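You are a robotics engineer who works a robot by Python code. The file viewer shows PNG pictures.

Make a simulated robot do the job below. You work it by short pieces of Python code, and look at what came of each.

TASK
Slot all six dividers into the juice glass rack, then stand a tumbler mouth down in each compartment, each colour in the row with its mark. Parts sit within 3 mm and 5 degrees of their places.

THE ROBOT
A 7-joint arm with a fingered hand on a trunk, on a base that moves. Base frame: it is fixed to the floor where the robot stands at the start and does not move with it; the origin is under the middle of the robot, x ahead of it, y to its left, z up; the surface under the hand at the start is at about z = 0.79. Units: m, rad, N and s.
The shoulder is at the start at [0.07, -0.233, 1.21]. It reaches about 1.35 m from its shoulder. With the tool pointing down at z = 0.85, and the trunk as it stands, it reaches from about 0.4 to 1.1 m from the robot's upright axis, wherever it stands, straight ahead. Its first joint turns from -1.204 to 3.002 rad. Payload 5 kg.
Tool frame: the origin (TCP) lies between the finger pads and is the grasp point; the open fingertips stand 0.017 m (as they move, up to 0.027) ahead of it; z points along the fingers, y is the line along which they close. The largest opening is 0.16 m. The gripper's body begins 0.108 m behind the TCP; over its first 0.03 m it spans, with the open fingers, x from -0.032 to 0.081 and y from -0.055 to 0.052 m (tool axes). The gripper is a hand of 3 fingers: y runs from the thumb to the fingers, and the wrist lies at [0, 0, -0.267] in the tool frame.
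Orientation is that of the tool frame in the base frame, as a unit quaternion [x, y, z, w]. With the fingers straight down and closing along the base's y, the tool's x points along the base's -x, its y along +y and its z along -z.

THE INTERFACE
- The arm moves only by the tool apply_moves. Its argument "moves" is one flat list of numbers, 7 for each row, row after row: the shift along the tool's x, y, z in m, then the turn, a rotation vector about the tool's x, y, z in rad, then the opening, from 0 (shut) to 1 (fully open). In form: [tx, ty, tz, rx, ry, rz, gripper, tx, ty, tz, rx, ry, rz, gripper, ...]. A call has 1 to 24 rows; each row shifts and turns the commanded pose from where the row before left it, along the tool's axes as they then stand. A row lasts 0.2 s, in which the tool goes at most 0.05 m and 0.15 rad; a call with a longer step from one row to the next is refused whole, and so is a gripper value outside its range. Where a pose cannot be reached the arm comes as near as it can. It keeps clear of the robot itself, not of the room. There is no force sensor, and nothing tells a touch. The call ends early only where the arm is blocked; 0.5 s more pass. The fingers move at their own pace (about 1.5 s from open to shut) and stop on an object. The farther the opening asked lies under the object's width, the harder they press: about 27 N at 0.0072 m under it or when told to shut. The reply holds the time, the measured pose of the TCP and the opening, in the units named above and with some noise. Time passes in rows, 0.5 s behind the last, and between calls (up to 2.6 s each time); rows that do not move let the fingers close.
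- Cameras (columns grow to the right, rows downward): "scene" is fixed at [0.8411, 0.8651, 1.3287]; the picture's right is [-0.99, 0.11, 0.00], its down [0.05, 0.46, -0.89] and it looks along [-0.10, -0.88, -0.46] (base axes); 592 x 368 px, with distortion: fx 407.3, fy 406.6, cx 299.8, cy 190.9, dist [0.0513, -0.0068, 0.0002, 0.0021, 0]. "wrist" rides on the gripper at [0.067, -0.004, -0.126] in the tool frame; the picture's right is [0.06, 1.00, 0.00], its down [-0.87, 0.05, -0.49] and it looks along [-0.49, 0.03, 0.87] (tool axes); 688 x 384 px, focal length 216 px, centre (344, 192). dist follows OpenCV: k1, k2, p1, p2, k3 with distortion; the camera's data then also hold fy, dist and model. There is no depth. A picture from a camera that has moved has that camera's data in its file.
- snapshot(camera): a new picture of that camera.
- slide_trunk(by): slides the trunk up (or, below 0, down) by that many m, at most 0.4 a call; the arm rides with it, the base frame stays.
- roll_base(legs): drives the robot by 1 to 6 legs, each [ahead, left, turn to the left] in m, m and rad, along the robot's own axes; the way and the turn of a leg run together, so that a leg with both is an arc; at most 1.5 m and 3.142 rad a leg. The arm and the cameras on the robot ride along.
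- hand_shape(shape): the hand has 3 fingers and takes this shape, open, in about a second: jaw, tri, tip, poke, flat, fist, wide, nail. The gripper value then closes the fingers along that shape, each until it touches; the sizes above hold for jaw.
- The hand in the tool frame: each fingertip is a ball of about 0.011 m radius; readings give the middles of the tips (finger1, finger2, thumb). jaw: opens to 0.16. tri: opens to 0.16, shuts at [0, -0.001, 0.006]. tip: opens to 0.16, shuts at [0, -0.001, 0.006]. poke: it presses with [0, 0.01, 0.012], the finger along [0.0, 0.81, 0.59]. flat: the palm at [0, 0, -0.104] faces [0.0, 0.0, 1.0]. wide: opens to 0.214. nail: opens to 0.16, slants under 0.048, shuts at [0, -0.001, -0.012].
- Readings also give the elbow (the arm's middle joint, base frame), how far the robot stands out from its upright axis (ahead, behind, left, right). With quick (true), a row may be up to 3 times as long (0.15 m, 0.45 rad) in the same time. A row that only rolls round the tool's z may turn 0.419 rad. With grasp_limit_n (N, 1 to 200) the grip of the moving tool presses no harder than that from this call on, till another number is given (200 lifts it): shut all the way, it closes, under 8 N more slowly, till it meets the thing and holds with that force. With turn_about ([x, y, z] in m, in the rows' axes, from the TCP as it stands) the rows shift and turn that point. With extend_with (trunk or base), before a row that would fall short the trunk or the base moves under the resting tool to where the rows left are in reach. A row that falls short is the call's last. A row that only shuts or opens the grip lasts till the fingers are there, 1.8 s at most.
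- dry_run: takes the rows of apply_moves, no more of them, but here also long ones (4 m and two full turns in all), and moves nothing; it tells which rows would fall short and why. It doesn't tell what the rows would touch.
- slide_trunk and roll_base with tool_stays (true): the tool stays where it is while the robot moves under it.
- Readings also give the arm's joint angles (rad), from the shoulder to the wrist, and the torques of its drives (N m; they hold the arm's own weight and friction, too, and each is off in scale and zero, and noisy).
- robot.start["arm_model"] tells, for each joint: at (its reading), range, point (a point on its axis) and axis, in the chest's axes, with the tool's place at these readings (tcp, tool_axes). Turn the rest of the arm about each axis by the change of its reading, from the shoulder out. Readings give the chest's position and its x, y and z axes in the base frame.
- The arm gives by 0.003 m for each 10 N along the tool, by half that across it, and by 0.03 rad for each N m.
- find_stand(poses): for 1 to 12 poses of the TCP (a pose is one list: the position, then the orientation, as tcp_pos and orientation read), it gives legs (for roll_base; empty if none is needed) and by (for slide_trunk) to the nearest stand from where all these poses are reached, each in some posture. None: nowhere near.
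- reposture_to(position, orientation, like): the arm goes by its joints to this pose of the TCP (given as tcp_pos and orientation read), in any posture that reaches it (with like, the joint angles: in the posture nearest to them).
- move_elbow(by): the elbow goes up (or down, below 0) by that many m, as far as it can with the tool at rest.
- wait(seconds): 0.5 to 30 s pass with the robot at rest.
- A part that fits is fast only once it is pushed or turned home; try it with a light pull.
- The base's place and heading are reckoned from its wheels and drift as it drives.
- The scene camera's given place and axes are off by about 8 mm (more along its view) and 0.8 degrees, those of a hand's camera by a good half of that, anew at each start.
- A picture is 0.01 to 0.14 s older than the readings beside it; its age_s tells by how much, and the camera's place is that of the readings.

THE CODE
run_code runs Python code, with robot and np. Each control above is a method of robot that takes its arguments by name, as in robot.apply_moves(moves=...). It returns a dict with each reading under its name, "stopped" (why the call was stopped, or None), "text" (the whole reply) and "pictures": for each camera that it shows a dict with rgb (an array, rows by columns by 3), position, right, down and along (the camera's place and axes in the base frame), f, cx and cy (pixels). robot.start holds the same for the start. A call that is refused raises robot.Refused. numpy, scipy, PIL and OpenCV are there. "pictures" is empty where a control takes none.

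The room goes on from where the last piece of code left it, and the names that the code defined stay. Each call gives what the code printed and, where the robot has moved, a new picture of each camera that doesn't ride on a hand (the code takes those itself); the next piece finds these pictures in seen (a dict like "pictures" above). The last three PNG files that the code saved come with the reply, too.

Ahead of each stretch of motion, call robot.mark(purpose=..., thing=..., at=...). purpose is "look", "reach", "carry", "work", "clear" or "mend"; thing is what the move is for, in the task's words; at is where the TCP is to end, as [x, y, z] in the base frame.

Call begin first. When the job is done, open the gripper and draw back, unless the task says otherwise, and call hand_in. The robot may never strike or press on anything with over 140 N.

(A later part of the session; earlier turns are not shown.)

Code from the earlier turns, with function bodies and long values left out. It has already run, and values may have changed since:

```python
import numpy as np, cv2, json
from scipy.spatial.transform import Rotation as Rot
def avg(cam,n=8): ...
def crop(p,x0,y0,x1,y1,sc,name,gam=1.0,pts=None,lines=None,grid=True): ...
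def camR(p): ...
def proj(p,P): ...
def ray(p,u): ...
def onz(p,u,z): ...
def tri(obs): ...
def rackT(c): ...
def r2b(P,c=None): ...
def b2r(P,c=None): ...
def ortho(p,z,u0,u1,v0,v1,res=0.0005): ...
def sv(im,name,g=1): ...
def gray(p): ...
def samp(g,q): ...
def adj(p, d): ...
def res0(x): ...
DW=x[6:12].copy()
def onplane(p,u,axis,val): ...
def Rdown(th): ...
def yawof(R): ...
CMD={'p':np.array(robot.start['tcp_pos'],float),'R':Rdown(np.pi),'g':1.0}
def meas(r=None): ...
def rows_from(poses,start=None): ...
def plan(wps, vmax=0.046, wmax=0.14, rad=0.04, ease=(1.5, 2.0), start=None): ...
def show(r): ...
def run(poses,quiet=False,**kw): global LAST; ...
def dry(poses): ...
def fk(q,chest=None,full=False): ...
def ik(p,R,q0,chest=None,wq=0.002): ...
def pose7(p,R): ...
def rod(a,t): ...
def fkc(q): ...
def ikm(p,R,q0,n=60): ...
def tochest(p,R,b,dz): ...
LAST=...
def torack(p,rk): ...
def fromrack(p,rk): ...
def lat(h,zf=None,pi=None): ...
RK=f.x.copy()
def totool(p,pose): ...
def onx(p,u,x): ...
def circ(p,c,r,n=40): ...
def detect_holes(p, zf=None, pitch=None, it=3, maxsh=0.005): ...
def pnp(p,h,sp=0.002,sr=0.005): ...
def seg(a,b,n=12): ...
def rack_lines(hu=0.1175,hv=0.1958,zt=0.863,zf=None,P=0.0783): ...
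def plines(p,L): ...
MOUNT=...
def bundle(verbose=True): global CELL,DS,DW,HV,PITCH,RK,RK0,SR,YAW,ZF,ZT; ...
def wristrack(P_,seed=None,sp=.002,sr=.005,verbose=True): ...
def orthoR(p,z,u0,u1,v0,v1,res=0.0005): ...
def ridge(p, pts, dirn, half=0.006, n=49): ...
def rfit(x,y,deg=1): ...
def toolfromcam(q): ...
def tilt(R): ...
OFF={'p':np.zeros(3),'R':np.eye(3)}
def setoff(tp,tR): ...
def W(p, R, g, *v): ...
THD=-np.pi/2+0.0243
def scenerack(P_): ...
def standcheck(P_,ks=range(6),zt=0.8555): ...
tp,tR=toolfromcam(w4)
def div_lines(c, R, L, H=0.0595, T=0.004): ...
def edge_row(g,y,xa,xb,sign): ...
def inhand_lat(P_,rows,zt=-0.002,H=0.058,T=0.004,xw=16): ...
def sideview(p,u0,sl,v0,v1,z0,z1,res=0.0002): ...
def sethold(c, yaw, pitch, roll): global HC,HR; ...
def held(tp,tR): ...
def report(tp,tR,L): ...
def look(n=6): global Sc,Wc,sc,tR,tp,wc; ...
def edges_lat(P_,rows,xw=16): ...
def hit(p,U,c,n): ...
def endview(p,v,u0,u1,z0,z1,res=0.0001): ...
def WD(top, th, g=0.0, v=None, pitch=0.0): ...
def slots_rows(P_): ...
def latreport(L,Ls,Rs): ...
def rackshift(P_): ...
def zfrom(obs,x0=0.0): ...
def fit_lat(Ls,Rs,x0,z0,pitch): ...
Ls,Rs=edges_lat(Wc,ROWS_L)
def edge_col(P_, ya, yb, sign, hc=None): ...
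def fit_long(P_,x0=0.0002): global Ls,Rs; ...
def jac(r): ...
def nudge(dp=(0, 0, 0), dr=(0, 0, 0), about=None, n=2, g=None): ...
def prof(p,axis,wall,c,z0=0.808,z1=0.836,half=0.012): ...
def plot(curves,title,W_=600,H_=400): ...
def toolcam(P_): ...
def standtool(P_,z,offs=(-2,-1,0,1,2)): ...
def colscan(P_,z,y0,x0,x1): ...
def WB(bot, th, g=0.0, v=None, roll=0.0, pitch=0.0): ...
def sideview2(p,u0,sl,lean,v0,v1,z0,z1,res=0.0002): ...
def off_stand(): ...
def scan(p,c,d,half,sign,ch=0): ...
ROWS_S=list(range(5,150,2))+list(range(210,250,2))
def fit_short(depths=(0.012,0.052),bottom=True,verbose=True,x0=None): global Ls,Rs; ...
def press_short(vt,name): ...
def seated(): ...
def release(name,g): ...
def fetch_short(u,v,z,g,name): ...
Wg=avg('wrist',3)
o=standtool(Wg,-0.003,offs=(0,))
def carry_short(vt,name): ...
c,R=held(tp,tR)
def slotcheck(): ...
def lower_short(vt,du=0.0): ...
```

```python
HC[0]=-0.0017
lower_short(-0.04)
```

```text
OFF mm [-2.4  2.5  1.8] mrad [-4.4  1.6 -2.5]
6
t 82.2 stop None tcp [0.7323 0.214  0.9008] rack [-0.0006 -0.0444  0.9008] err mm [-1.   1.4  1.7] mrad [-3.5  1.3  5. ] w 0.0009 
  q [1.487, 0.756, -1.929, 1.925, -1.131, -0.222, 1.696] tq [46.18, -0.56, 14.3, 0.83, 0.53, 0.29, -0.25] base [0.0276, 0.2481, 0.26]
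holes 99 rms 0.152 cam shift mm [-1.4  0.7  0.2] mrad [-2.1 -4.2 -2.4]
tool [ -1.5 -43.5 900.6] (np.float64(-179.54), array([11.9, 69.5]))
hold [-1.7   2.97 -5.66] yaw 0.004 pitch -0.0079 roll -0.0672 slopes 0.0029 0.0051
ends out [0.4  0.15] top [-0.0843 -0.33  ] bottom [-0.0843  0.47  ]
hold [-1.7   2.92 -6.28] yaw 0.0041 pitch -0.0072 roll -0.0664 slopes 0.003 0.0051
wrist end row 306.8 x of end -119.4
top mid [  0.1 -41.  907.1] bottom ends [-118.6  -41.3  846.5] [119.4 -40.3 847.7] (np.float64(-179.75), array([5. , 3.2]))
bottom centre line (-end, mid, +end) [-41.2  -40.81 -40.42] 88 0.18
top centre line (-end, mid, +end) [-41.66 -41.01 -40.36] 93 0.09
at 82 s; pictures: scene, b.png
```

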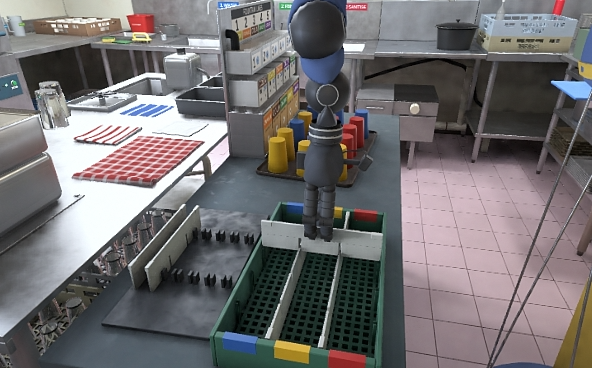

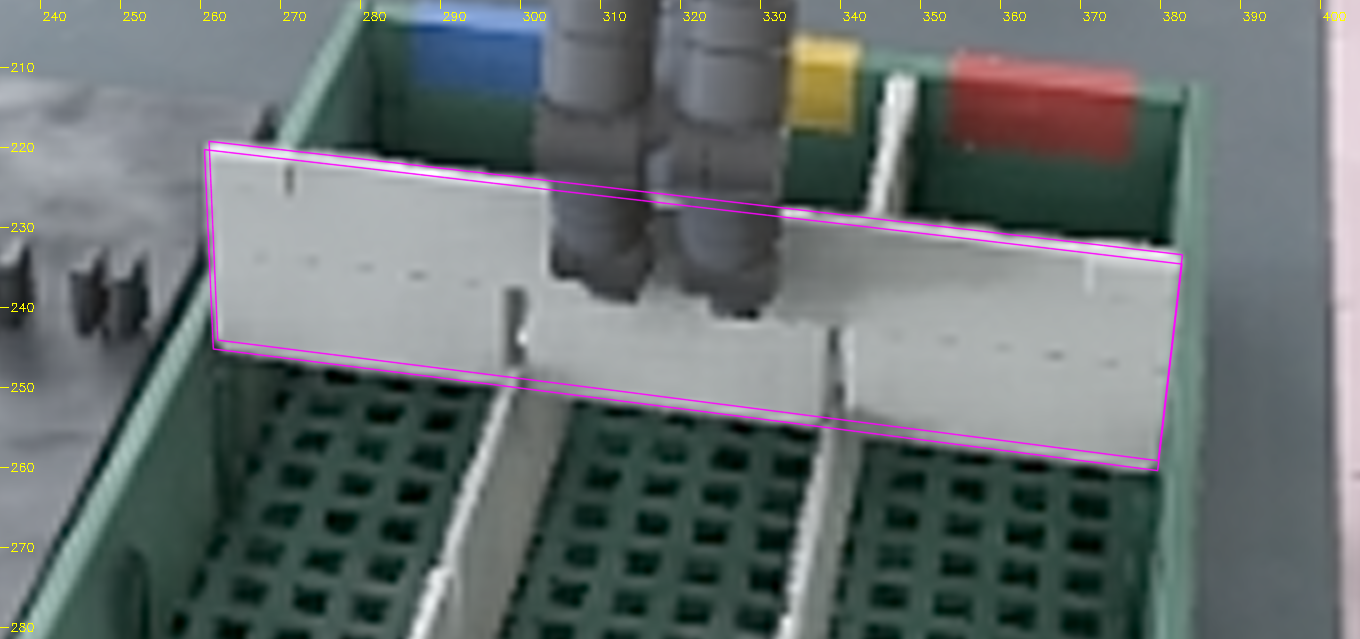

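```python
def enter_short(dv,dyaw,du=0.0,n=3):
    ps=nudge([du,dv,-0.0008],[0,0,dyaw],n=1); ps+=[(ps[-1][0]+[0,0,-0.003*k],ps[-1][1],0.0) for k in range(1,n+1)]; run(ps)
    h=look(4); r=fit_short(depths=(0.012,0.03),bottom=False,x0=HC[0])
    c,R=held(tp,tR); q=proj(sc,c)[0]; crop(Sc,q[0]-85,q[1]-25,q[0]+85,q[1]+55,8,'b.png',0.7,lines=plines(sc,div_lines(c,R,.238,.06))); return r
enter_short(0.0008,-0.0025,-0.0003)
```

```text
t 83.3 stop None tcp [0.7332 0.2144 0.8931] rack [ 0.0001 -0.0437  0.8931] err mm [-0.   0.9  3.8] mrad [ 0.9  3.  -2.3] w 0.0009 
  q [1.473, 0.752, -1.927, 1.913, -1.122, -0.225, 1.695] tq [41.81, -3.33, 12.36, 4.88, 0.72, 1.64, -0.34] base [0.0277, 0.2481, 0.26]
holes 101 rms 0.161 cam shift mm [-1.3  0.3 -0.6] mrad [-2.5 -2.7 -2. ]
tool [ -0.9 -42.4 891.9] (np.float64(179.9), array([ 8.6, 70.2]))
hold [-1.7   2.89 -6.28] yaw 0.0056 pitch -0.0072 roll -0.0653 slopes 0.0059 0.0052
ends out [-0.2  1. ] top [ 3.0527 -0.4733] bottom [3.0527 0.3267]
hold [-1.7   2.97 -5.59] yaw 0.0036 pitch -0.0482 roll -0.0671 slopes 0.0024 0.0048
wrist end row 301.8 x of end -120.7
top mid [  0.7 -39.8 897.7] bottom ends [-120.6  -39.4  842.5] [117.3 -39.8 833.1] (np.float64(179.89), array([-39.8,   3.4]))
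bottom centre line (-end, mid, +end) [-39.21 -39.59 -39.96] 87 0.17
top centre line (-end, mid, +end) [-39.7 -39.8 -39.9] 92 0.08
at 83 s; pictures: scene, b.png
```

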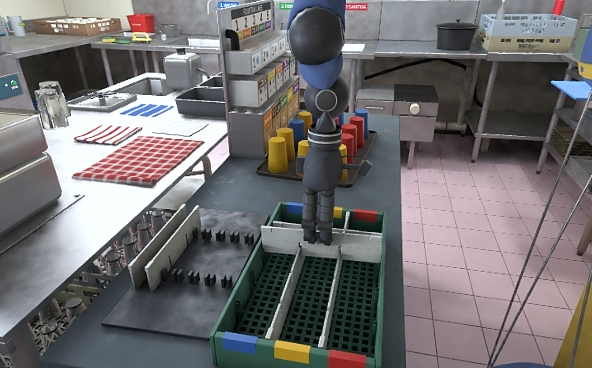

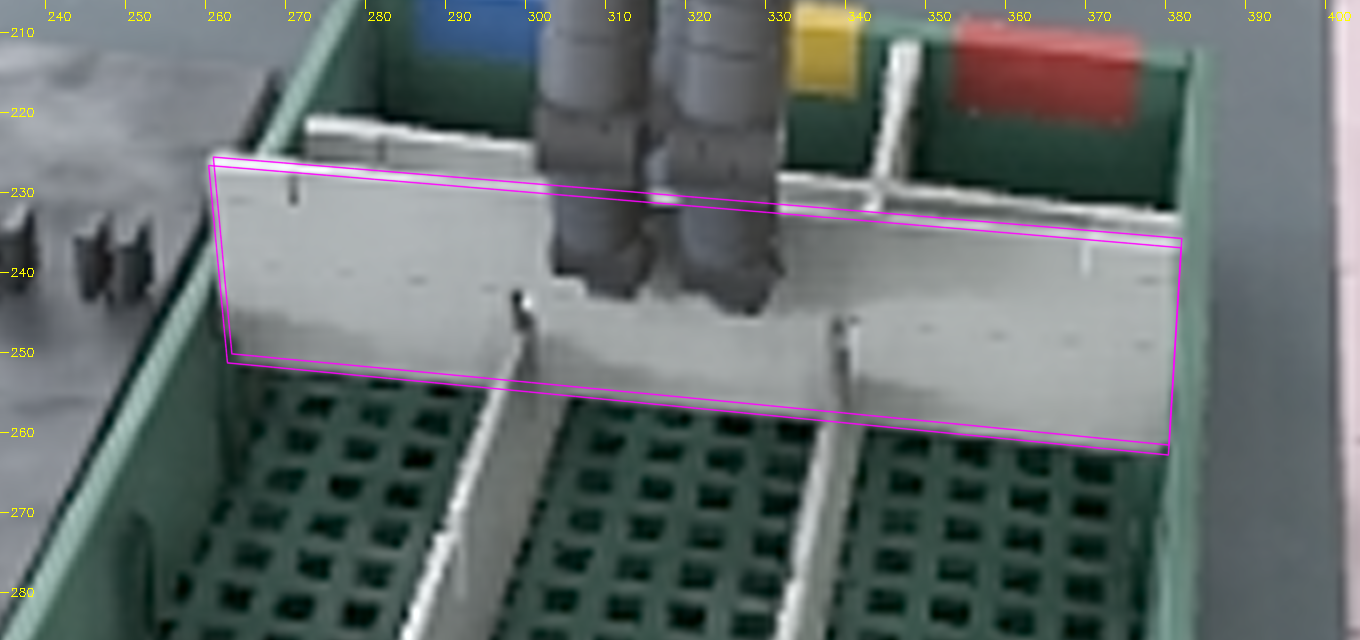

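```python
robot.mark(purpose='mend',thing='second short divider',at=[float(v) for v in r2b([0,-0.043,0.893])[0]])
def chain(*steps):
    sv_=dict(CMD); out=[]
    for st in steps:
        out+=nudge(**st); CMD['p'],CMD['R']=out[-1][0],out[-1][1]
    CMD.update(sv_); return out
run(chain(dict(dp=[0.0015,0,0.0028],dr=[0,0.018,0],n=2),dict(dp=[0,-0.0012,0],dr=[0,0,0.003],n=2)))
h=look(4); r=fit_short(depths=(0.012,0.03),bottom=False,x0=HC[0])
c,R=held(tp,tR); q=proj(sc,c)[0]; crop(Sc,q[0]-85,q[1]-25,q[0]+85,q[1]+55,8,'b.png',0.7,lines=plines(sc,div_lines(c,R,.238,.06)))
```

```text
t 84.4 stop None tcp [0.7329 0.2131 0.8956] rack [ 0.0002 -0.0451  0.8956] err mm [-1.4  1.3  3.5] mrad [-1.7  5.3  3.3] w 0.0009 
  q [1.475, 0.759, -1.923, 1.908, -1.122, -0.206, 1.676] tq [45.04, -0.54, 12.9, 1.0, 0.35, 0.52, -0.24] base [0.0276, 0.2481, 0.26]
holes 99 rms 0.161 cam shift mm [-1.9  0.4 -0.3] mrad [-2.4 -3.8 -2.1]
tool [ -0.1 -44.4 893.9] (np.float64(-179.58), array([-6.6, 70. ]))
hold [-1.7   2.84 -5.59] yaw 0.0062 pitch -0.0481 roll -0.0504 slopes 0.0039 0.0086
ends out [-1.2   0.85] top [-0.2733 -0.1582] bottom [-0.2733  0.6418]
hold [-1.7   2.59 -8.53] yaw 0.0065 pitch -0.0427 roll -0.047 slopes 0.0043 0.0087
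wrist end row 306.8 x of end -122.9
top mid [  1.7 -42.4 902.5] bottom ends [-120.1  -41.5  848.5] [117.6 -40.6 836.8] (np.float64(-179.78), array([-49.2,  22.9]))
bottom centre line (-end, mid, +end) [-41.23 -41.04 -40.85] 89 0.18
top centre line (-end, mid, +end) [-43.21 -42.5  -41.78] 93 0.08
at 84 s; pictures: scene, b.png
```

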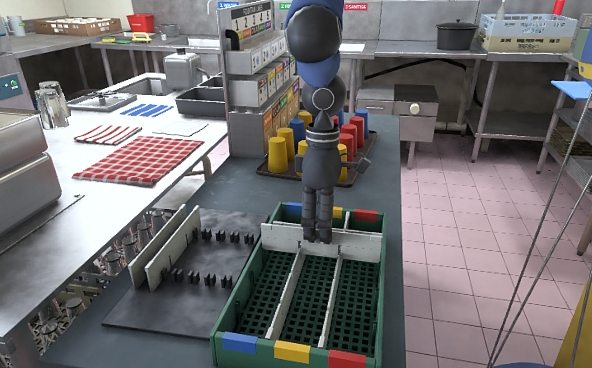

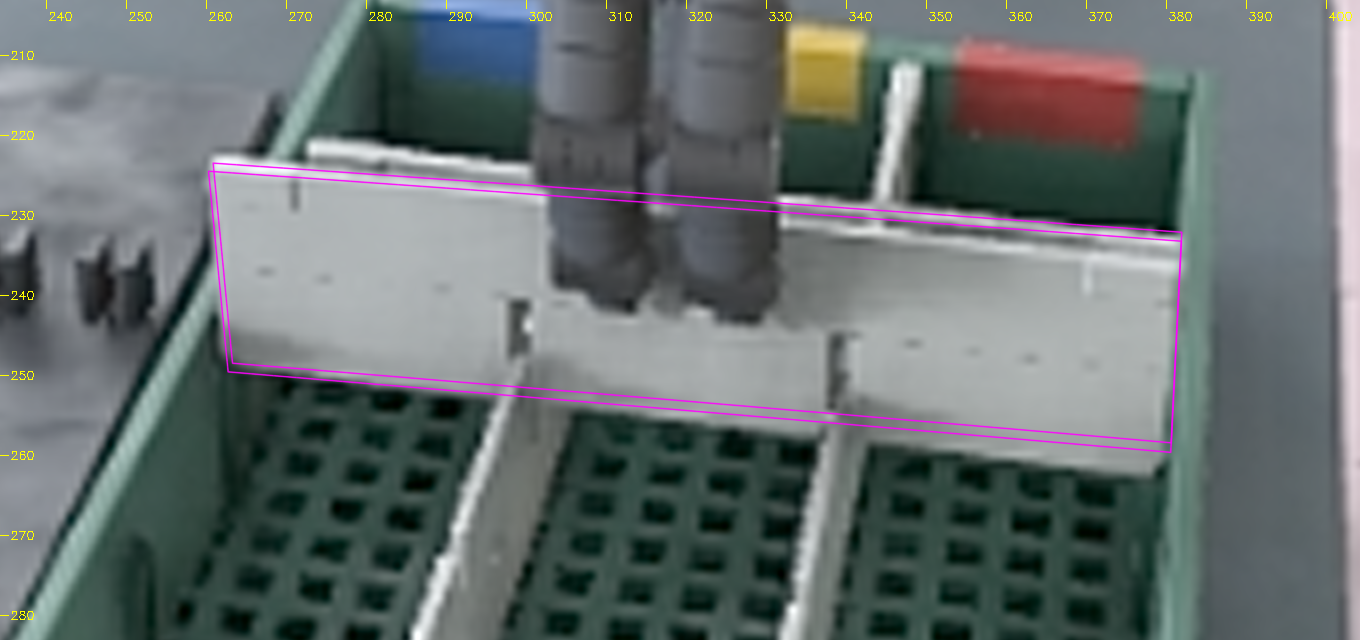

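```python
def fit_short2(x0=None,show_=True):
    global Ls,Rs
    import io,contextlib
    Ls,Rs=edges_lat(Wc,ROWS_S)
    with contextlib.redirect_stdout(io.StringIO()):
        fit_lat(Ls,Rs,HC[0],HC[2],HR[2,0])
        for it in range(3):
            c,R=held(tp,tR); ex,ey,ez=R.T
            xs=np.r_[np.linspace(-0.105,-0.06,14),np.linspace(-0.025,0.025,10),np.linspace(0.055,0.105,15)]
            b=np.array([scan(sc,c+x_*ex+0.002*ey+0.06*ez,ez,0.007,-1) for x_ in xs]); cb,n,sg=rfit(xs,np.where(b[:,1]>4,b[:,0]-0.0003,np.nan))
            fit_lat(Ls,Rs,HC[0],HC[2]+cb[1],HR[2,0]+cb[0])
    e=edge_col(Wc,295,312,-1)
    print('hold',(HC*1e3).round(2),'yaw %.4f pitch %.4f roll %.4f'%(HR[1,0],HR[2,0],HR[1,2]),'n',n,'sg',round(sg*1e3,2),'end row',round(e[0][1],1))
    report(tp,tR,.238); r=latreport(.238,Ls,Rs)
    c,R=held(tp,tR); q=proj(sc,c)[0]; crop(Sc,q[0]-90,q[1]-25,q[0]+90,q[1]+55,7,'b.png',0.7,lines=plines(sc,div_lines(c,R,.238,.06))); return r
sethold([-0.0017,0.003,-0.006],0.004,-0.007,-0.06); fit_short2()
```

```text
hold [-1.7   2.79 -5.84] yaw 0.0084 pitch -0.0058 roll -0.0491 n 39 sg 0.46 end row 306.8
top mid [  1.7 -42.1 899.9] bottom ends [-118.1  -40.7  841.4] [119.9 -40.9 838.4] (np.float64(179.96), array([-12.5,  20.9]))
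bottom centre line (-end, mid, +end) [-40.61 -40.81 -41.  ] 89 0.19
top centre line (-end, mid, +end) [-42.11 -42.08 -42.04] 93 0.08
at 84 s; pictures: b.png
```

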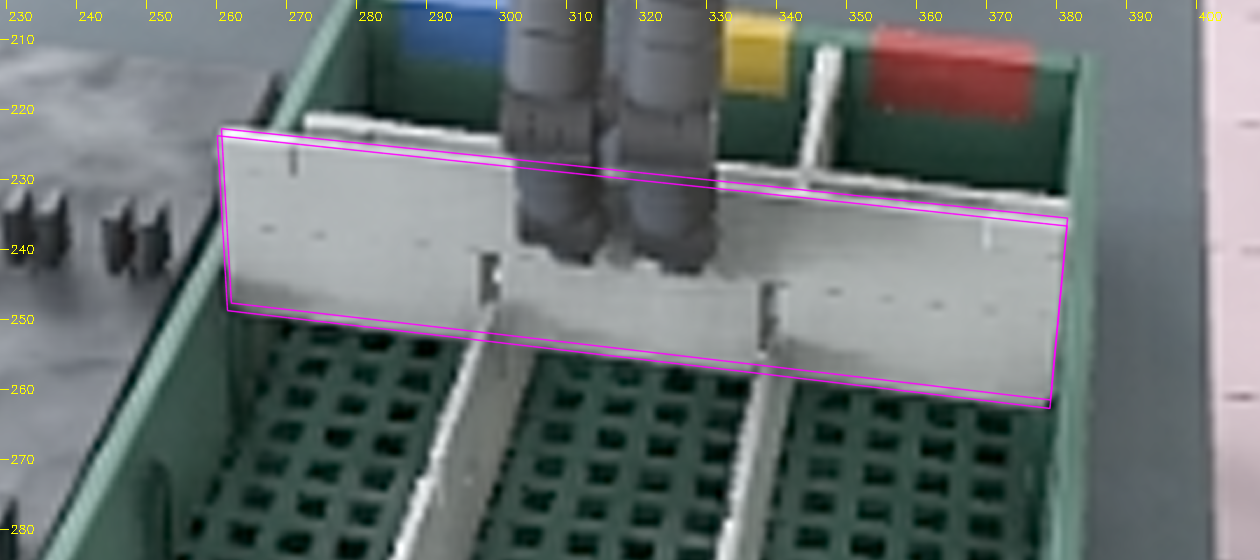

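```python
robot.mark(purpose='carry',thing='second short divider',at=[float(v) for v in r2b([0,-0.043,0.851])[0]])
run(chain(dict(dp=[-0.0003,0.0002,-0.003],dr=[0,-0.006,0],n=1),dict(dp=[-0.0008,0.0012,-0.006],dr=[0,-0.006,0],n=2)))
h=look(4); fit_short2()
```

```text
t 85.5 stop None tcp [0.7334 0.216  0.8854] rack [-0.0002 -0.0422  0.8854] err mm [-0.3  2.5  2.3] mrad [1.6 0.6 2.8] w 0.0009 
  q [1.461, 0.754, -1.927, 1.904, -1.112, -0.232, 1.677] tq [45.37, -0.29, 12.85, 1.86, 0.46, 0.29, -0.24] base [0.0277, 0.2481, 0.26]
holes 95 rms 0.163 cam shift mm [-1.2 -0.1 -0. ] mrad [ 0.2 -3.1 -2.5]
tool [ -1.3 -42.3 884.6] (np.float64(-179.61), array([ 6.2, 73.8]))
hold [-1.7   3.01 -5.99] yaw 0.0082 pitch -0.0045 roll -0.0722 n 39 sg 0.46 end row 306.8
top mid [  0.4 -39.8 890.8] bottom ends [-118.5  -39.5  830.6] [119.5 -39.8 831. ] (np.float64(179.93), array([1.6, 1.6]))
bottom centre line (-end, mid, +end) [-39.45 -39.68 -39.92] 85 0.18
top centre line (-end, mid, +end) [-39.74 -39.77 -39.81] 93 0.1
at 85 s; pictures: scene, b.png
```

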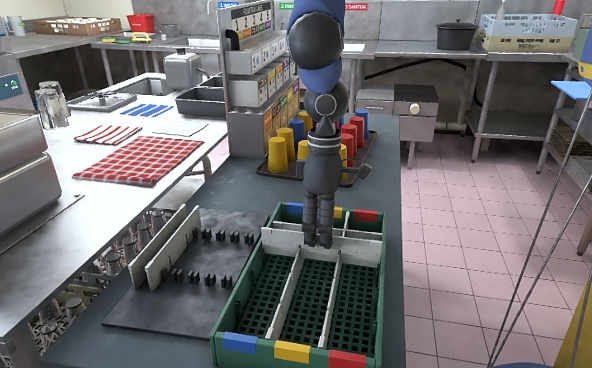

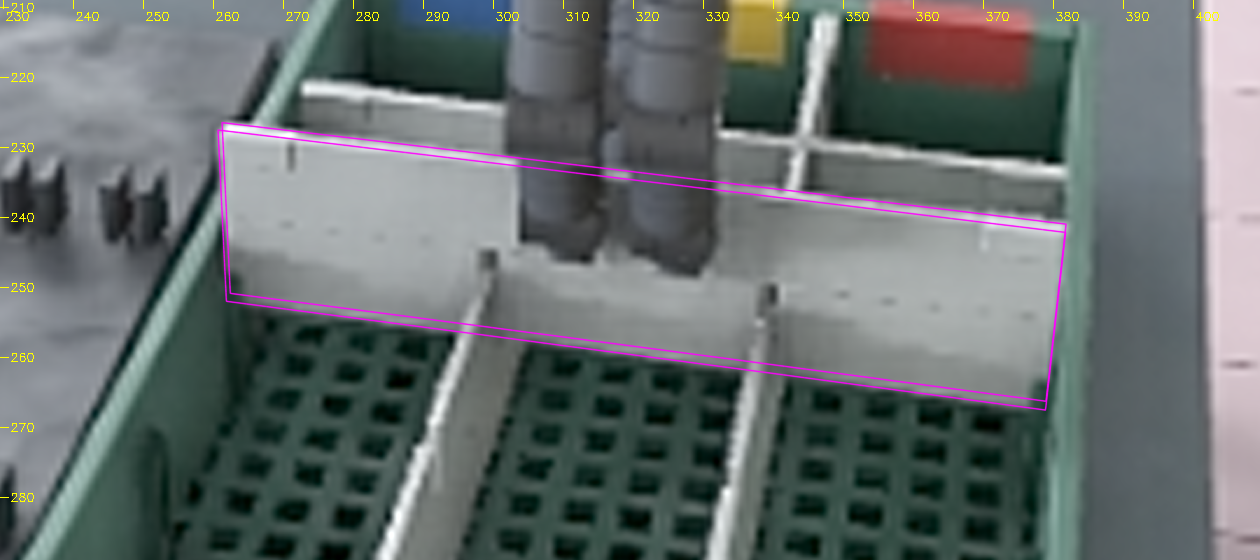

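```python
press_short(-0.0401,'second short divider'); seated(); fit_short2()
```

```text
OFF mm [-2.1  2.1  1.5] mrad [ 1.8 -3.   0.8]
7
t 87.1 stop None tcp [0.7323 0.216  0.8504] rack [-0.0013 -0.0425  0.8504] err mm [-0.9  2.7  6.1] mrad [ 2.5 -1.5  1.6] w 0.0009 
  q [1.429, 0.737, -1.957, 1.866, -1.061, -0.251, 1.649] tq [37.41, -2.11, 7.5, 1.97, 0.47, 0.74, -0.29] base [0.0276, 0.2481, 0.26]
holes 80 rms 0.194 cam shift mm [-0.6  0.2  0. ] mrad [-2.5 -1.3 -1.8]
tool [ -2.1 -42.6 849.6] (np.float64(-179.65), array([ 6.5, 74. ]))
end row 306.6 z in tool -4.9 top of +u end 855.5
top mid [ -0.4 -40.  855.8] bottom ends [-119.3  -39.7  795.6] [118.7 -40.1 796. ] (np.float64(179.9), array([1.9, 1.9]))
hold [-1.7   2.36 -9.63] yaw -0.0142 pitch 0.0072 roll -0.0040 n 39 sg 0.44 end row 306.3
top mid [ -0.4 -40.9 859.4] bottom ends [-118.6  -39.1  797.7] [119.3 -34.4 801.3] (np.float64(-178.87), array([13.8, 70.1]))
bottom centre line (-end, mid, +end) [-42.19 -37.11 -32.03] 84 1.38
top centre line (-end, mid, +end) [-40.1  -40.47 -40.84] 90 0.1
at 87 s; pictures: scene, b.png
```

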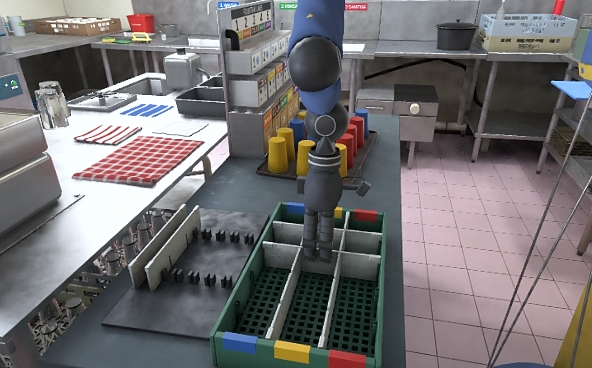

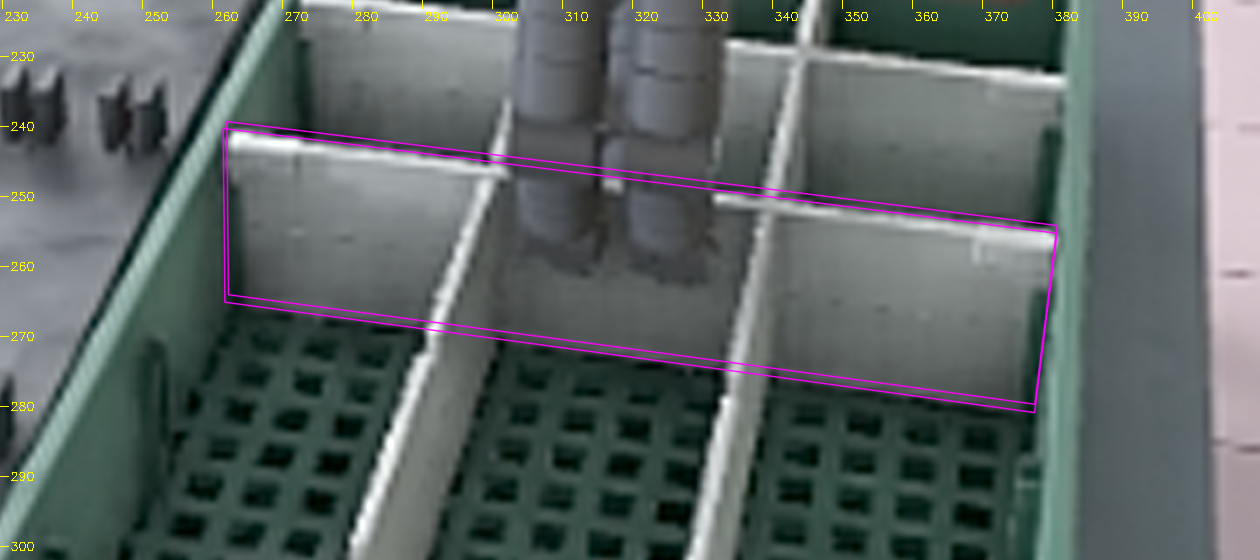

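```python
release('second short divider',0.085)
robot.mark(purpose='reach',thing='third short divider',at=[float(v) for v in r2b([0.3075,-0.0344,0.854])[0]])
up=(CMD['p']+[0,0,0.055],CMD['R'],CMD['g'],0.03); off_stand(); OFF['p']=np.array([-0.0008,0.0028,0.0022])
ps=plan([up,W([0.3075,-0.0340,0.912],THD-0.06,0.056),W([0.3075,-0.0340,0.880],THD,0.056,0.02)],rad=[0.025,0.02]); print(len(ps)); run(ps)
Wc=avg('wrist',4); Sc=avg('scene',4); p_=torack(adj(Wc,DW),RK); tp,tR=toolfromcam(p_); print(tp,tilt(tR))
z=tp[2]-0.856; o=standtool(Wc,z,offs=(-1,0)); print(colscan(Wc,z,o[1][1],-0.135,-0.105)); crop(Wc,0,0,688,384,2,'a.png',0.9)
```

```text
16
t 92.2 stop None tcp [1.0283 0.1261 0.8801] rack [ 0.308  -0.0346  0.8801] err mm [0.4 2.2 2.3] mrad [0.1 2.2 2.7] w 0.0104 
  q [1.573, 0.527, -2.194, 1.098, -1.002, 0.265, -0.367] tq [58.34, -1.31, 9.89, -6.14, 0.31, 0.46, -0.28] base [0.0276, 0.2481, 0.26]
[ 0.3058 -0.0331  0.8793] (np.float64(-88.56), array([-1.6,  0. ]))
-1 y -35.17 slope 1.1 n 59 w 4.3 | 0 y -1.25 slope 1.7 n 63 w 4.8 | 
rise at -119.0 (5.6), fall at -125.1 (-0.7)
at 92 s; pictures: scene, a.png
```

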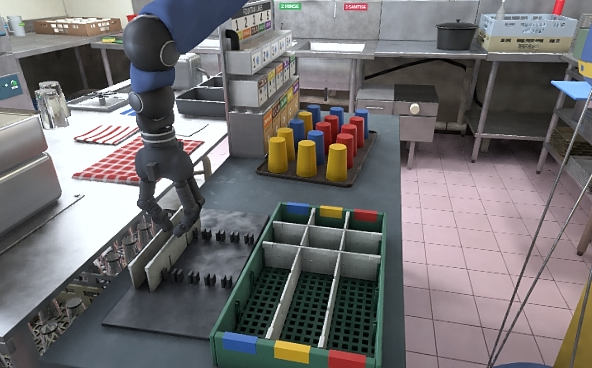

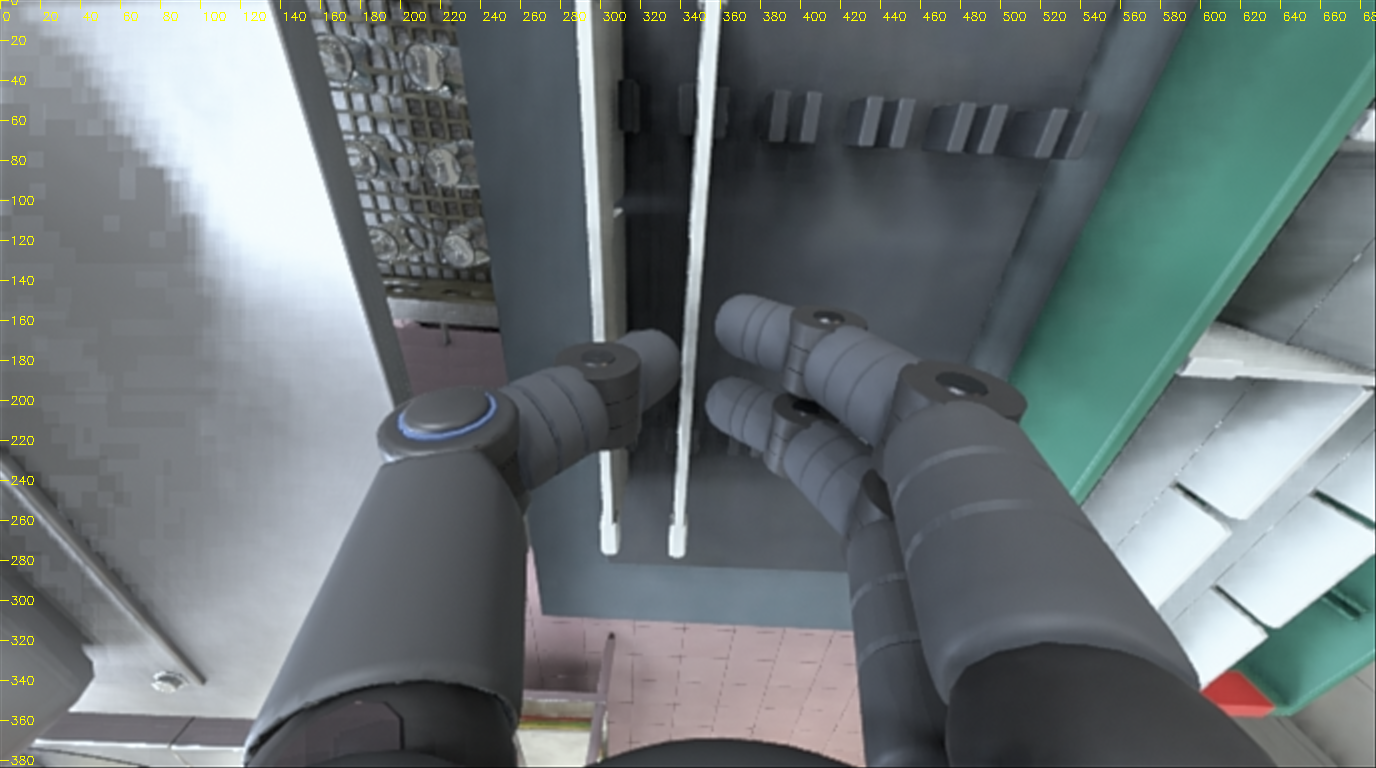

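```python
run(plan([(CMD['p']+rackT(RK)[0]@np.array([-0.0003,-0.0003,0.8540-tp[2]]),CMD['R'],0.056,0.011)],ease=(1,1.5)))
Wg=avg('wrist',3); o=standtool(Wg,-0.002,offs=(-1,0)); assert abs(o[1][1])<0.004
run([(CMD['p'],CMD['R'],0.0)],quiet=True); print(LAST['gripper_width'],LAST['fingertips'])
carry_short(0.04,'third short divider')
h=look(4); fit_short(); slotcheck(); standcheck(Sc,(5,))
c,R=held(tp,tR); crop(Sc,230,210,395,300,8,'b.png',0.7,lines=plines(sc,div_lines(c,R,.238,.06))); crop(Wc,0,0,688,384,2,'a.png',0.9)
```

```text
t 93.3 stop None tcp [1.0262 0.1251 0.8552] rack [ 0.3063 -0.0362  0.8552] err mm [-1.3  1.3  2.7] mrad [0.1 2.2 2.7] w 0.0104 
  q [1.539, 0.517, -2.192, 1.07, -0.983, 0.258, -0.374] tq [59.67, -2.01, 9.45, -6.67, 0.24, 0.37, -0.35] base [0.0277, 0.2481, 0.26]
-1 y -36.16 slope 0.3 n 58 w 4.2 | 0 y -1.99 slope 0.9 n 63 w 4.5 | 
0.0017 [[0.0155, 0.0095, 0.0063], [-0.0149, 0.0099, 0.0058], [-0.0008, -0.011, 0.0038]]
18
t 98.2 stop None tcp [0.7582 0.2916 0.9178] rack [-0.0005  0.0374  0.9178] err mm [-1.8  1.4  2.9] mrad [-1.8  5.2  6.1] w 0.0017 
  q [1.464, 0.621, -1.848, 1.805, -1.199, -0.173, 1.74] tq [49.84, 0.8, 14.52, 1.93, 0.51, 0.55, -0.3] base [0.0277, 0.2481, 0.26]
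holes 69 rms 0.179 cam shift mm [-1.8 -1.5 -0.5] mrad [ 1.4 -2.7 -1.4]
tool [ -2.   38.7 917.3] (np.float64(179.83), array([-1.9, 62.4]))
hold [-0.3   1.75 -5.  ] yaw -0.0023 pitch 0.0 roll -0.0817 slopes -0.0023 -0.0023
ends out [-0.5  0. ] top [ 1.1504 -0.2405] bottom [ 0.5888 -0.2067]
hold [-0.73  1.92 -2.64] yaw -0.0026 pitch -0.0116 roll -0.0849 slopes -0.0031 -0.0022
wrist end row 302.3 x of end -120.1
top mid [ -1.2  40.4 920. ] bottom ends [-121.    39.   861.7] [117.   39.1 858.4] (np.float64(-179.98), array([-13.6, -22.3]))
bottom centre line (-end, mid, +end) [39.08 39.07 39.06] 88 0.14
top centre line (-end, mid, +end) [40.34 40.43 40.52] 90 0.06
slots (edges, middle) in x [array([-2.65,  0.  , -1.32]), array([-3.4,  2. , -0.7])]
long -0.04 -0.01902323465620225 3.707640973652425
long 0.04 -0.2366580320220308 3.4718449138929093
5 u 342.4 sl -0.0254 n92 |
at 98 s; pictures: scene, b.png, a.png
```

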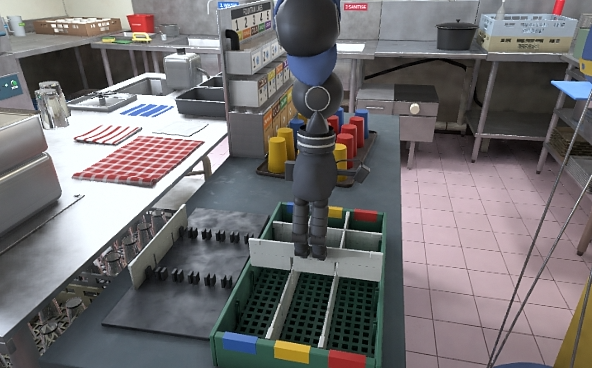

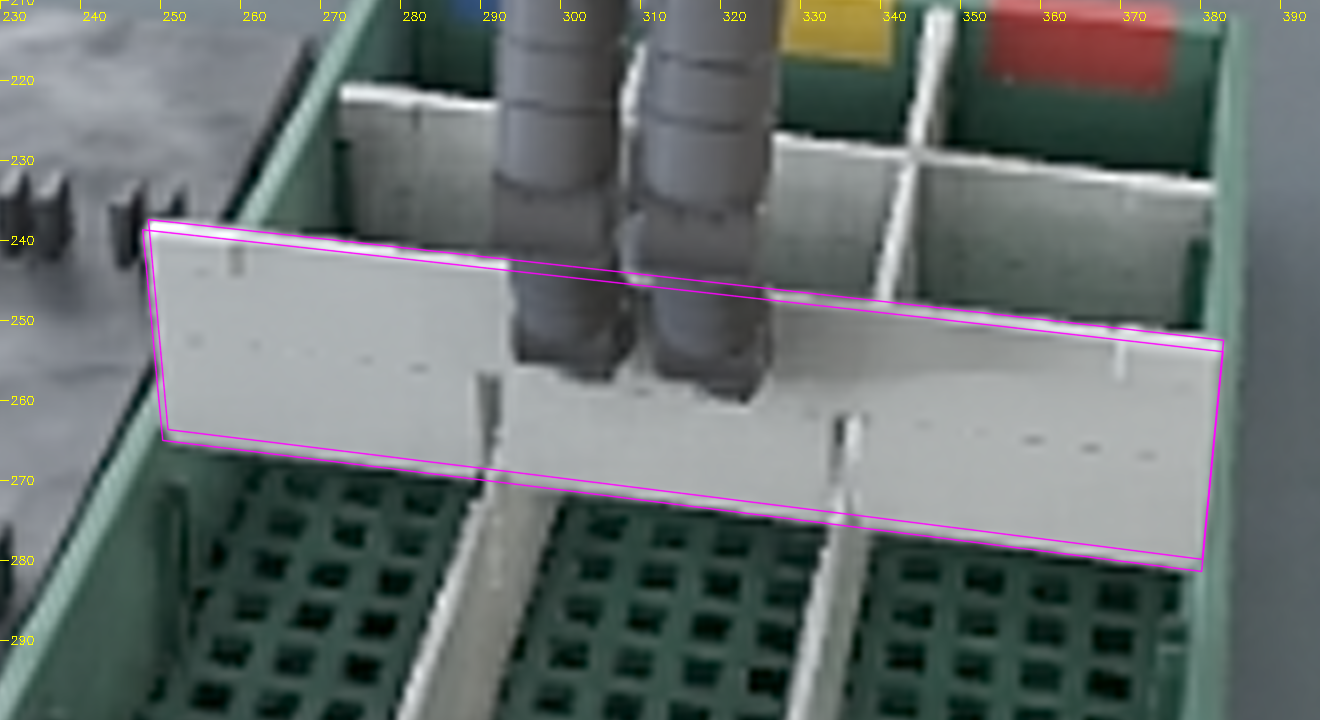

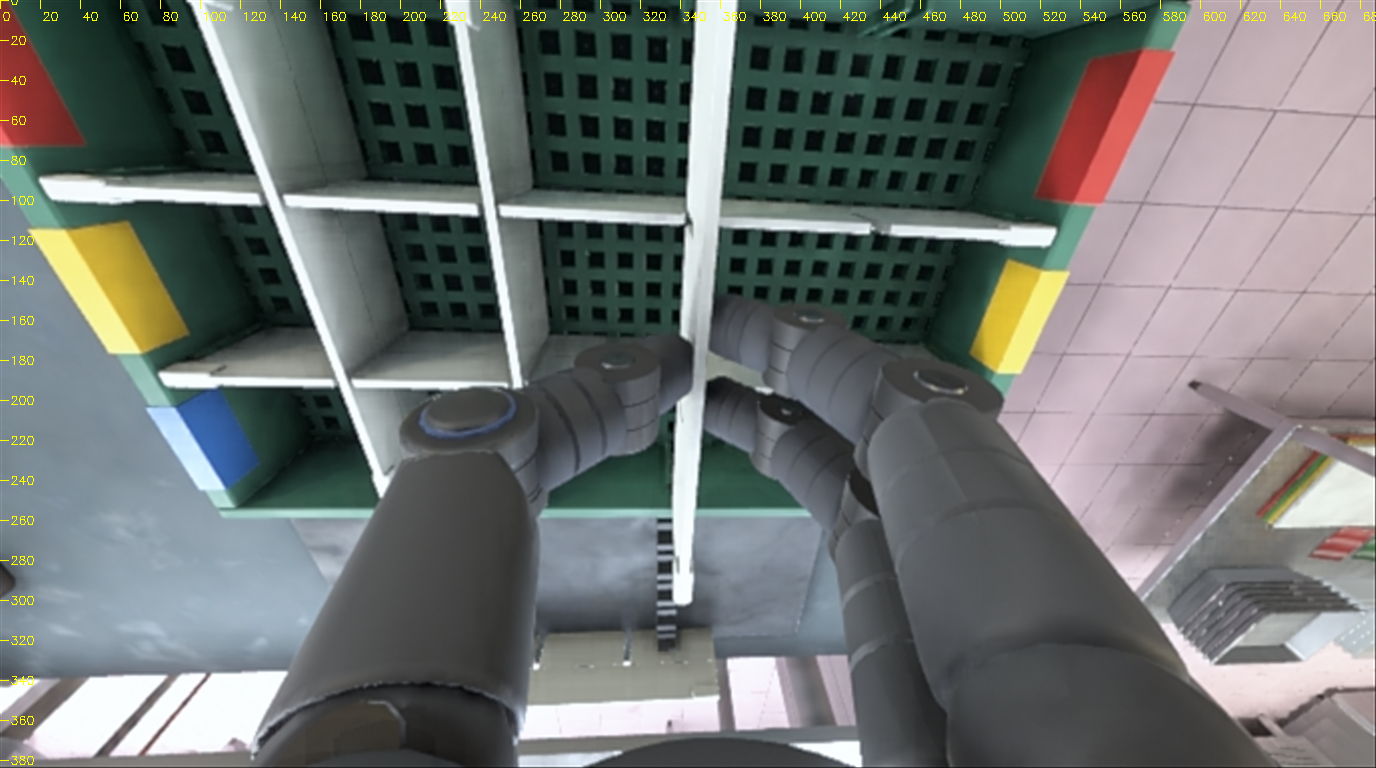

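```python
HC[0]=-0.0009
def lower_short(vt,du=0.0):
    setoff(tp,tR); zb=(held(tp,tR)[0]+0.06*held(tp,tR)[1][:,2])[2]
    ps=plan([WB([du,vt-0.0002,min(zb,0.861)],-np.pi,0.0,0.003),WB([du,vt-0.0002,0.8468],-np.pi,0.0,0.005)],ease=(.5,1.5),rad=0.0005,wmax=0.012); print(len(ps)); run(ps)
    h=look(4); return fit_short2()
lower_short(0.04)
```

```text
OFF mm [-3.7  2.1  2.4] mrad [-0.5 -1.1  2. ]
6
t 99.6 stop None tcp [0.7602 0.2901 0.9036] rack [0.0019 0.0366 0.9036] err mm [-0.7  0.8  2. ] mrad [-1.1  8.   4. ] w 0.0015 
  q [1.442, 0.632, -1.85, 1.801, -1.168, -0.204, 1.719] tq [49.9, -2.39, 14.53, 2.48, 0.47, 0.25, -0.2] base [0.0276, 0.2481, 0.26]
holes 67 rms 0.18 cam shift mm [-1.6  0.4 -0. ] mrad [ 0.6 -3.6 -2.4]
tool [  0.2  37.7 903.1] (np.float64(179.84), array([ 8. , 81.6]))
hold [-0.9   1.9  -3.09] yaw -0.0041 pitch -0.0107 roll -0.0848 n 39 sg 0.45 end row 302.3
top mid [  1.1  39.4 906.4] bottom ends [-118.    38.9  846.7] [120.   39.4 846.1] (np.float64(-179.87), array([-2.5, -3.2]))
bottom centre line (-end, mid, +end) [38.97 39.16 39.35] 88 0.16
top centre line (-end, mid, +end) [39.03 39.37 39.71] 93 0.11
at 100 s; pictures: scene, b.png
```

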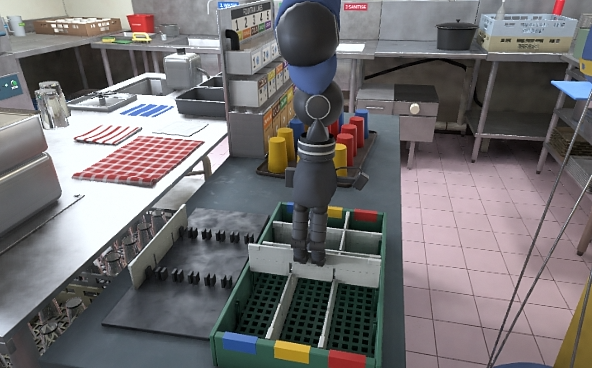

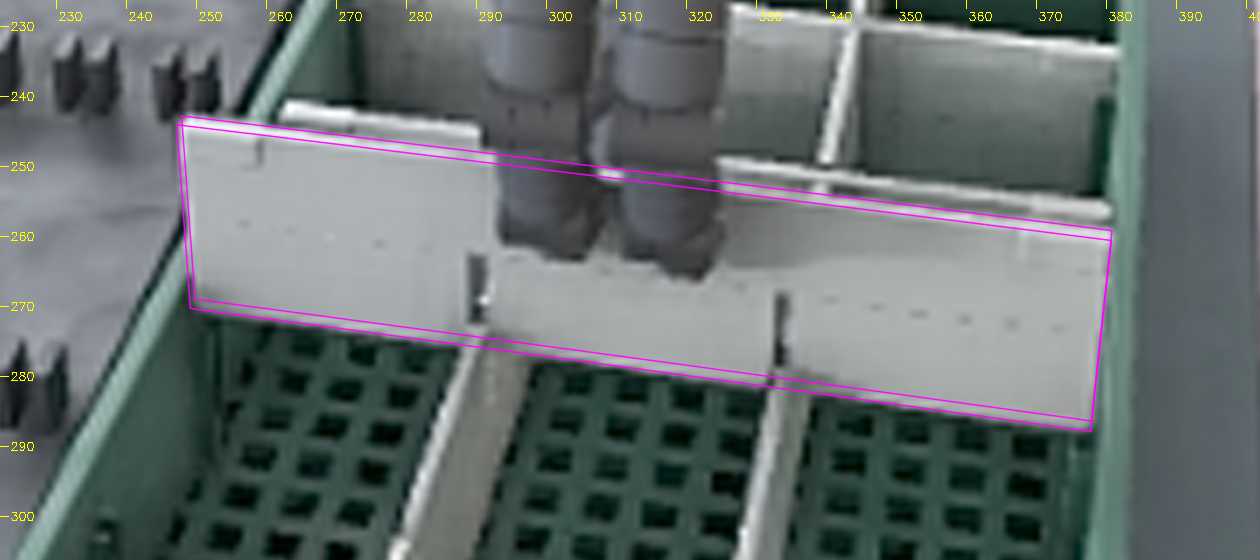

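```python
run(nudge([-0.0006,0.0005,-0.0015],[0,0,-0.001],n=1))
h=look(4); r=fit_short2()
```

```text
t 99.9 stop None tcp [0.7585 0.2907 0.9032] rack [0.0001 0.0366 0.9032] err mm [-2.   0.8  3.1] mrad [-1.5  6.1  4.9] w 0.0015 
  q [1.44, 0.63, -1.85, 1.803, -1.166, -0.206, 1.719] tq [49.29, -0.7, 13.88, 2.03, 0.64, 0.24, -0.13] base [0.0276, 0.2481, 0.26]
holes 66 rms 0.171 cam shift mm [-1.  -0.6 -0.5] mrad [-0.8 -1.9 -3.1]
tool [ -0.3  38.  902.1] (np.float64(179.84), array([ 6.5, 82.5]))
hold [-0.9   1.9  -3.05] yaw -0.0041 pitch -0.0090 roll -0.0850 n 39 sg 0.45 end row 302.3
top mid [  0.6  39.6 905.3] bottom ends [-118.5   39.2  845.6] [119.5  39.7 845.1] (np.float64(-179.88), array([-2.3, -2.4]))
bottom centre line (-end, mid, +end) [39.27 39.44 39.6 ] 87 0.15
top centre line (-end, mid, +end) [39.29 39.6  39.92] 93 0.1
at 100 s; pictures: scene, b.png
```

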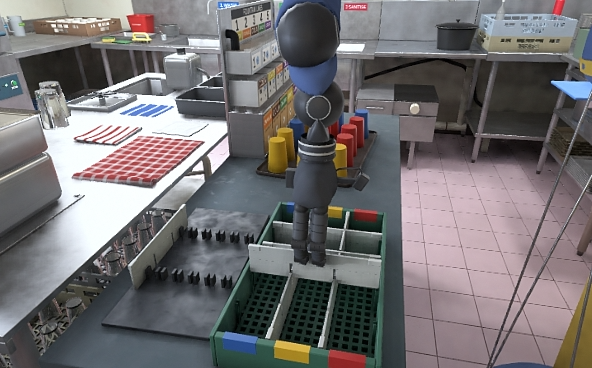

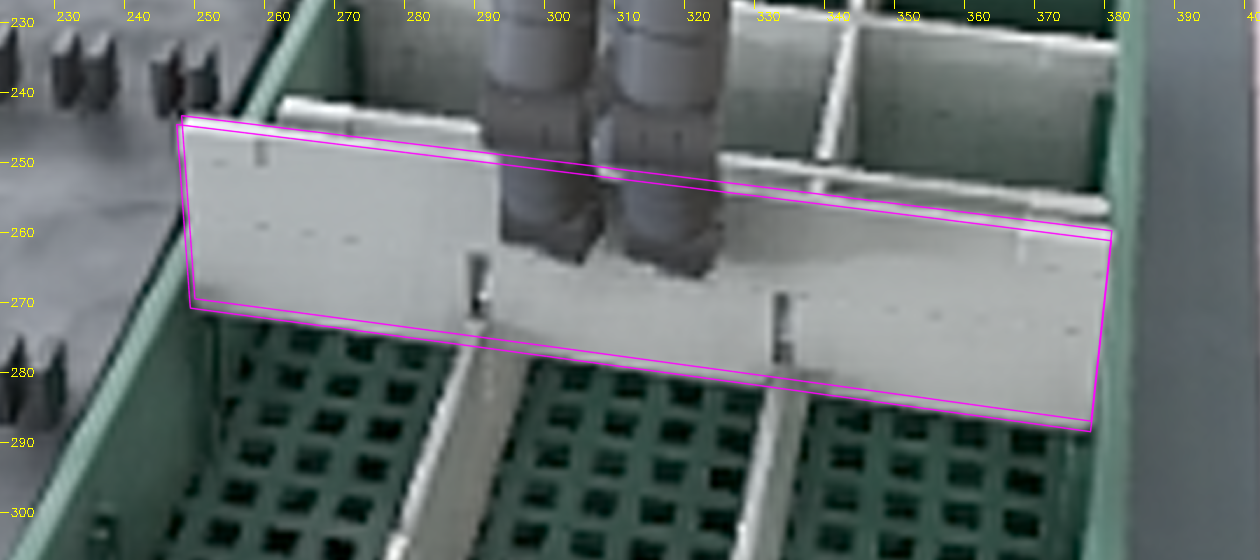

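```python
def enter_short(dv,dyaw,du=0.0,n=3):
    ps=nudge([du,dv,-0.0005],[0,0,dyaw],n=1); ps+=[(ps[-1][0]+[0,0,-0.0028*k],ps[-1][1],0.0) for k in range(1,n+1)]; run(ps)
    h=look(4); return fit_short2()
enter_short(0.0003,0.0,-0.0003)
```

```text
t 101.0 stop None tcp [0.759  0.2929 0.8967] rack [-0.0001  0.0389  0.8967] err mm [-1.3  2.6  5.5] mrad [-2.1  2.1  4.8] w 0.0015 
  q [1.429, 0.627, -1.854, 1.794, -1.159, -0.216, 1.714] tq [48.57, -0.08, 12.55, 2.54, 0.32, -0.07, 0.03] base [0.0276, 0.2481, 0.26]
holes 59 rms 0.166 cam shift mm [-1.8 -0.2 -0.4] mrad [-1.5 -2.2 -2.2]
tool [ -1.2  38.8 894.4] (np.float64(179.86), array([11.7, 81.7]))
hold [-0.9   1.89 -3.09] yaw -0.0056 pitch 0.0278 roll -0.0808 n 39 sg 0.41 end row 306.8
top mid [ -0.3  40.5 897.6] bottom ends [-116.8   40.4  833. ] [121.   40.6 842.4] (np.float64(-179.95), array([39.7,  0.7]))
bottom centre line (-end, mid, +end) [40.49 40.5  40.51] 87 0.13
top centre line (-end, mid, +end) [40.26 40.46 40.67] 93 0.1
at 101 s; pictures: scene, b.png
```

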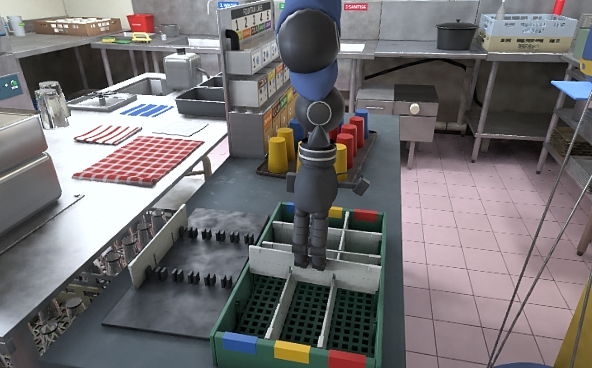

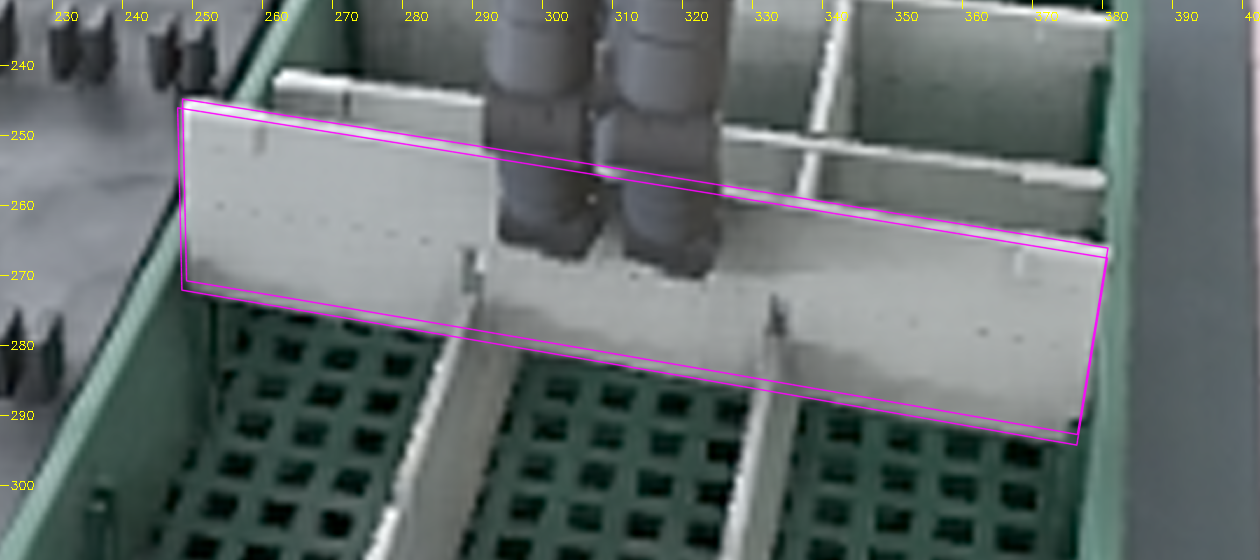

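```python
robot.mark(purpose='mend',thing='third short divider',at=[float(v) for v in r2b([0,0.038,0.895])[0]])
run(chain(dict(dp=[-0.0012,0,0.0020],dr=[0,-0.014,0],n=2),dict(dp=[0,-0.0013,0],dr=[0,0,-0.002],n=2)))
h=look(4); r=fit_short2()
```

```text
t 102.1 stop None tcp [0.7581 0.2912 0.8961] rack [-0.0005  0.037   0.8961] err mm [-0.6  1.7  2.9] mrad [2.4 3.4 2.4] w 0.0016 
  q [1.429, 0.63, -1.852, 1.806, -1.161, -0.232, 1.73] tq [47.71, -0.36, 14.49, 3.29, 0.64, 0.45, -0.01] base [0.0277, 0.2481, 0.26]
holes 58 rms 0.157 cam shift mm [-1.6 -0.5 -1.9] mrad [-0.9 -1.7 -0.9]
tool [ -2.   37.7 895.5] (np.float64(179.44), array([23.7, 83.6]))
hold [-0.9   1.86 -2.95] yaw -0.0067 pitch -0.0111 roll -0.0838 n 39 sg 0.43 end row 302.6
top mid [ -1.1  39.3 898.6] bottom ends [-119.4   39.6  837.1] [118.6  39.  840.1] (np.float64(179.87), array([12.4, -0.1]))
bottom centre line (-end, mid, +end) [39.69 39.31 38.93] 86 0.17
top centre line (-end, mid, +end) [39.49 39.32 39.16] 93 0.09
at 102 s; pictures: scene, b.png
```

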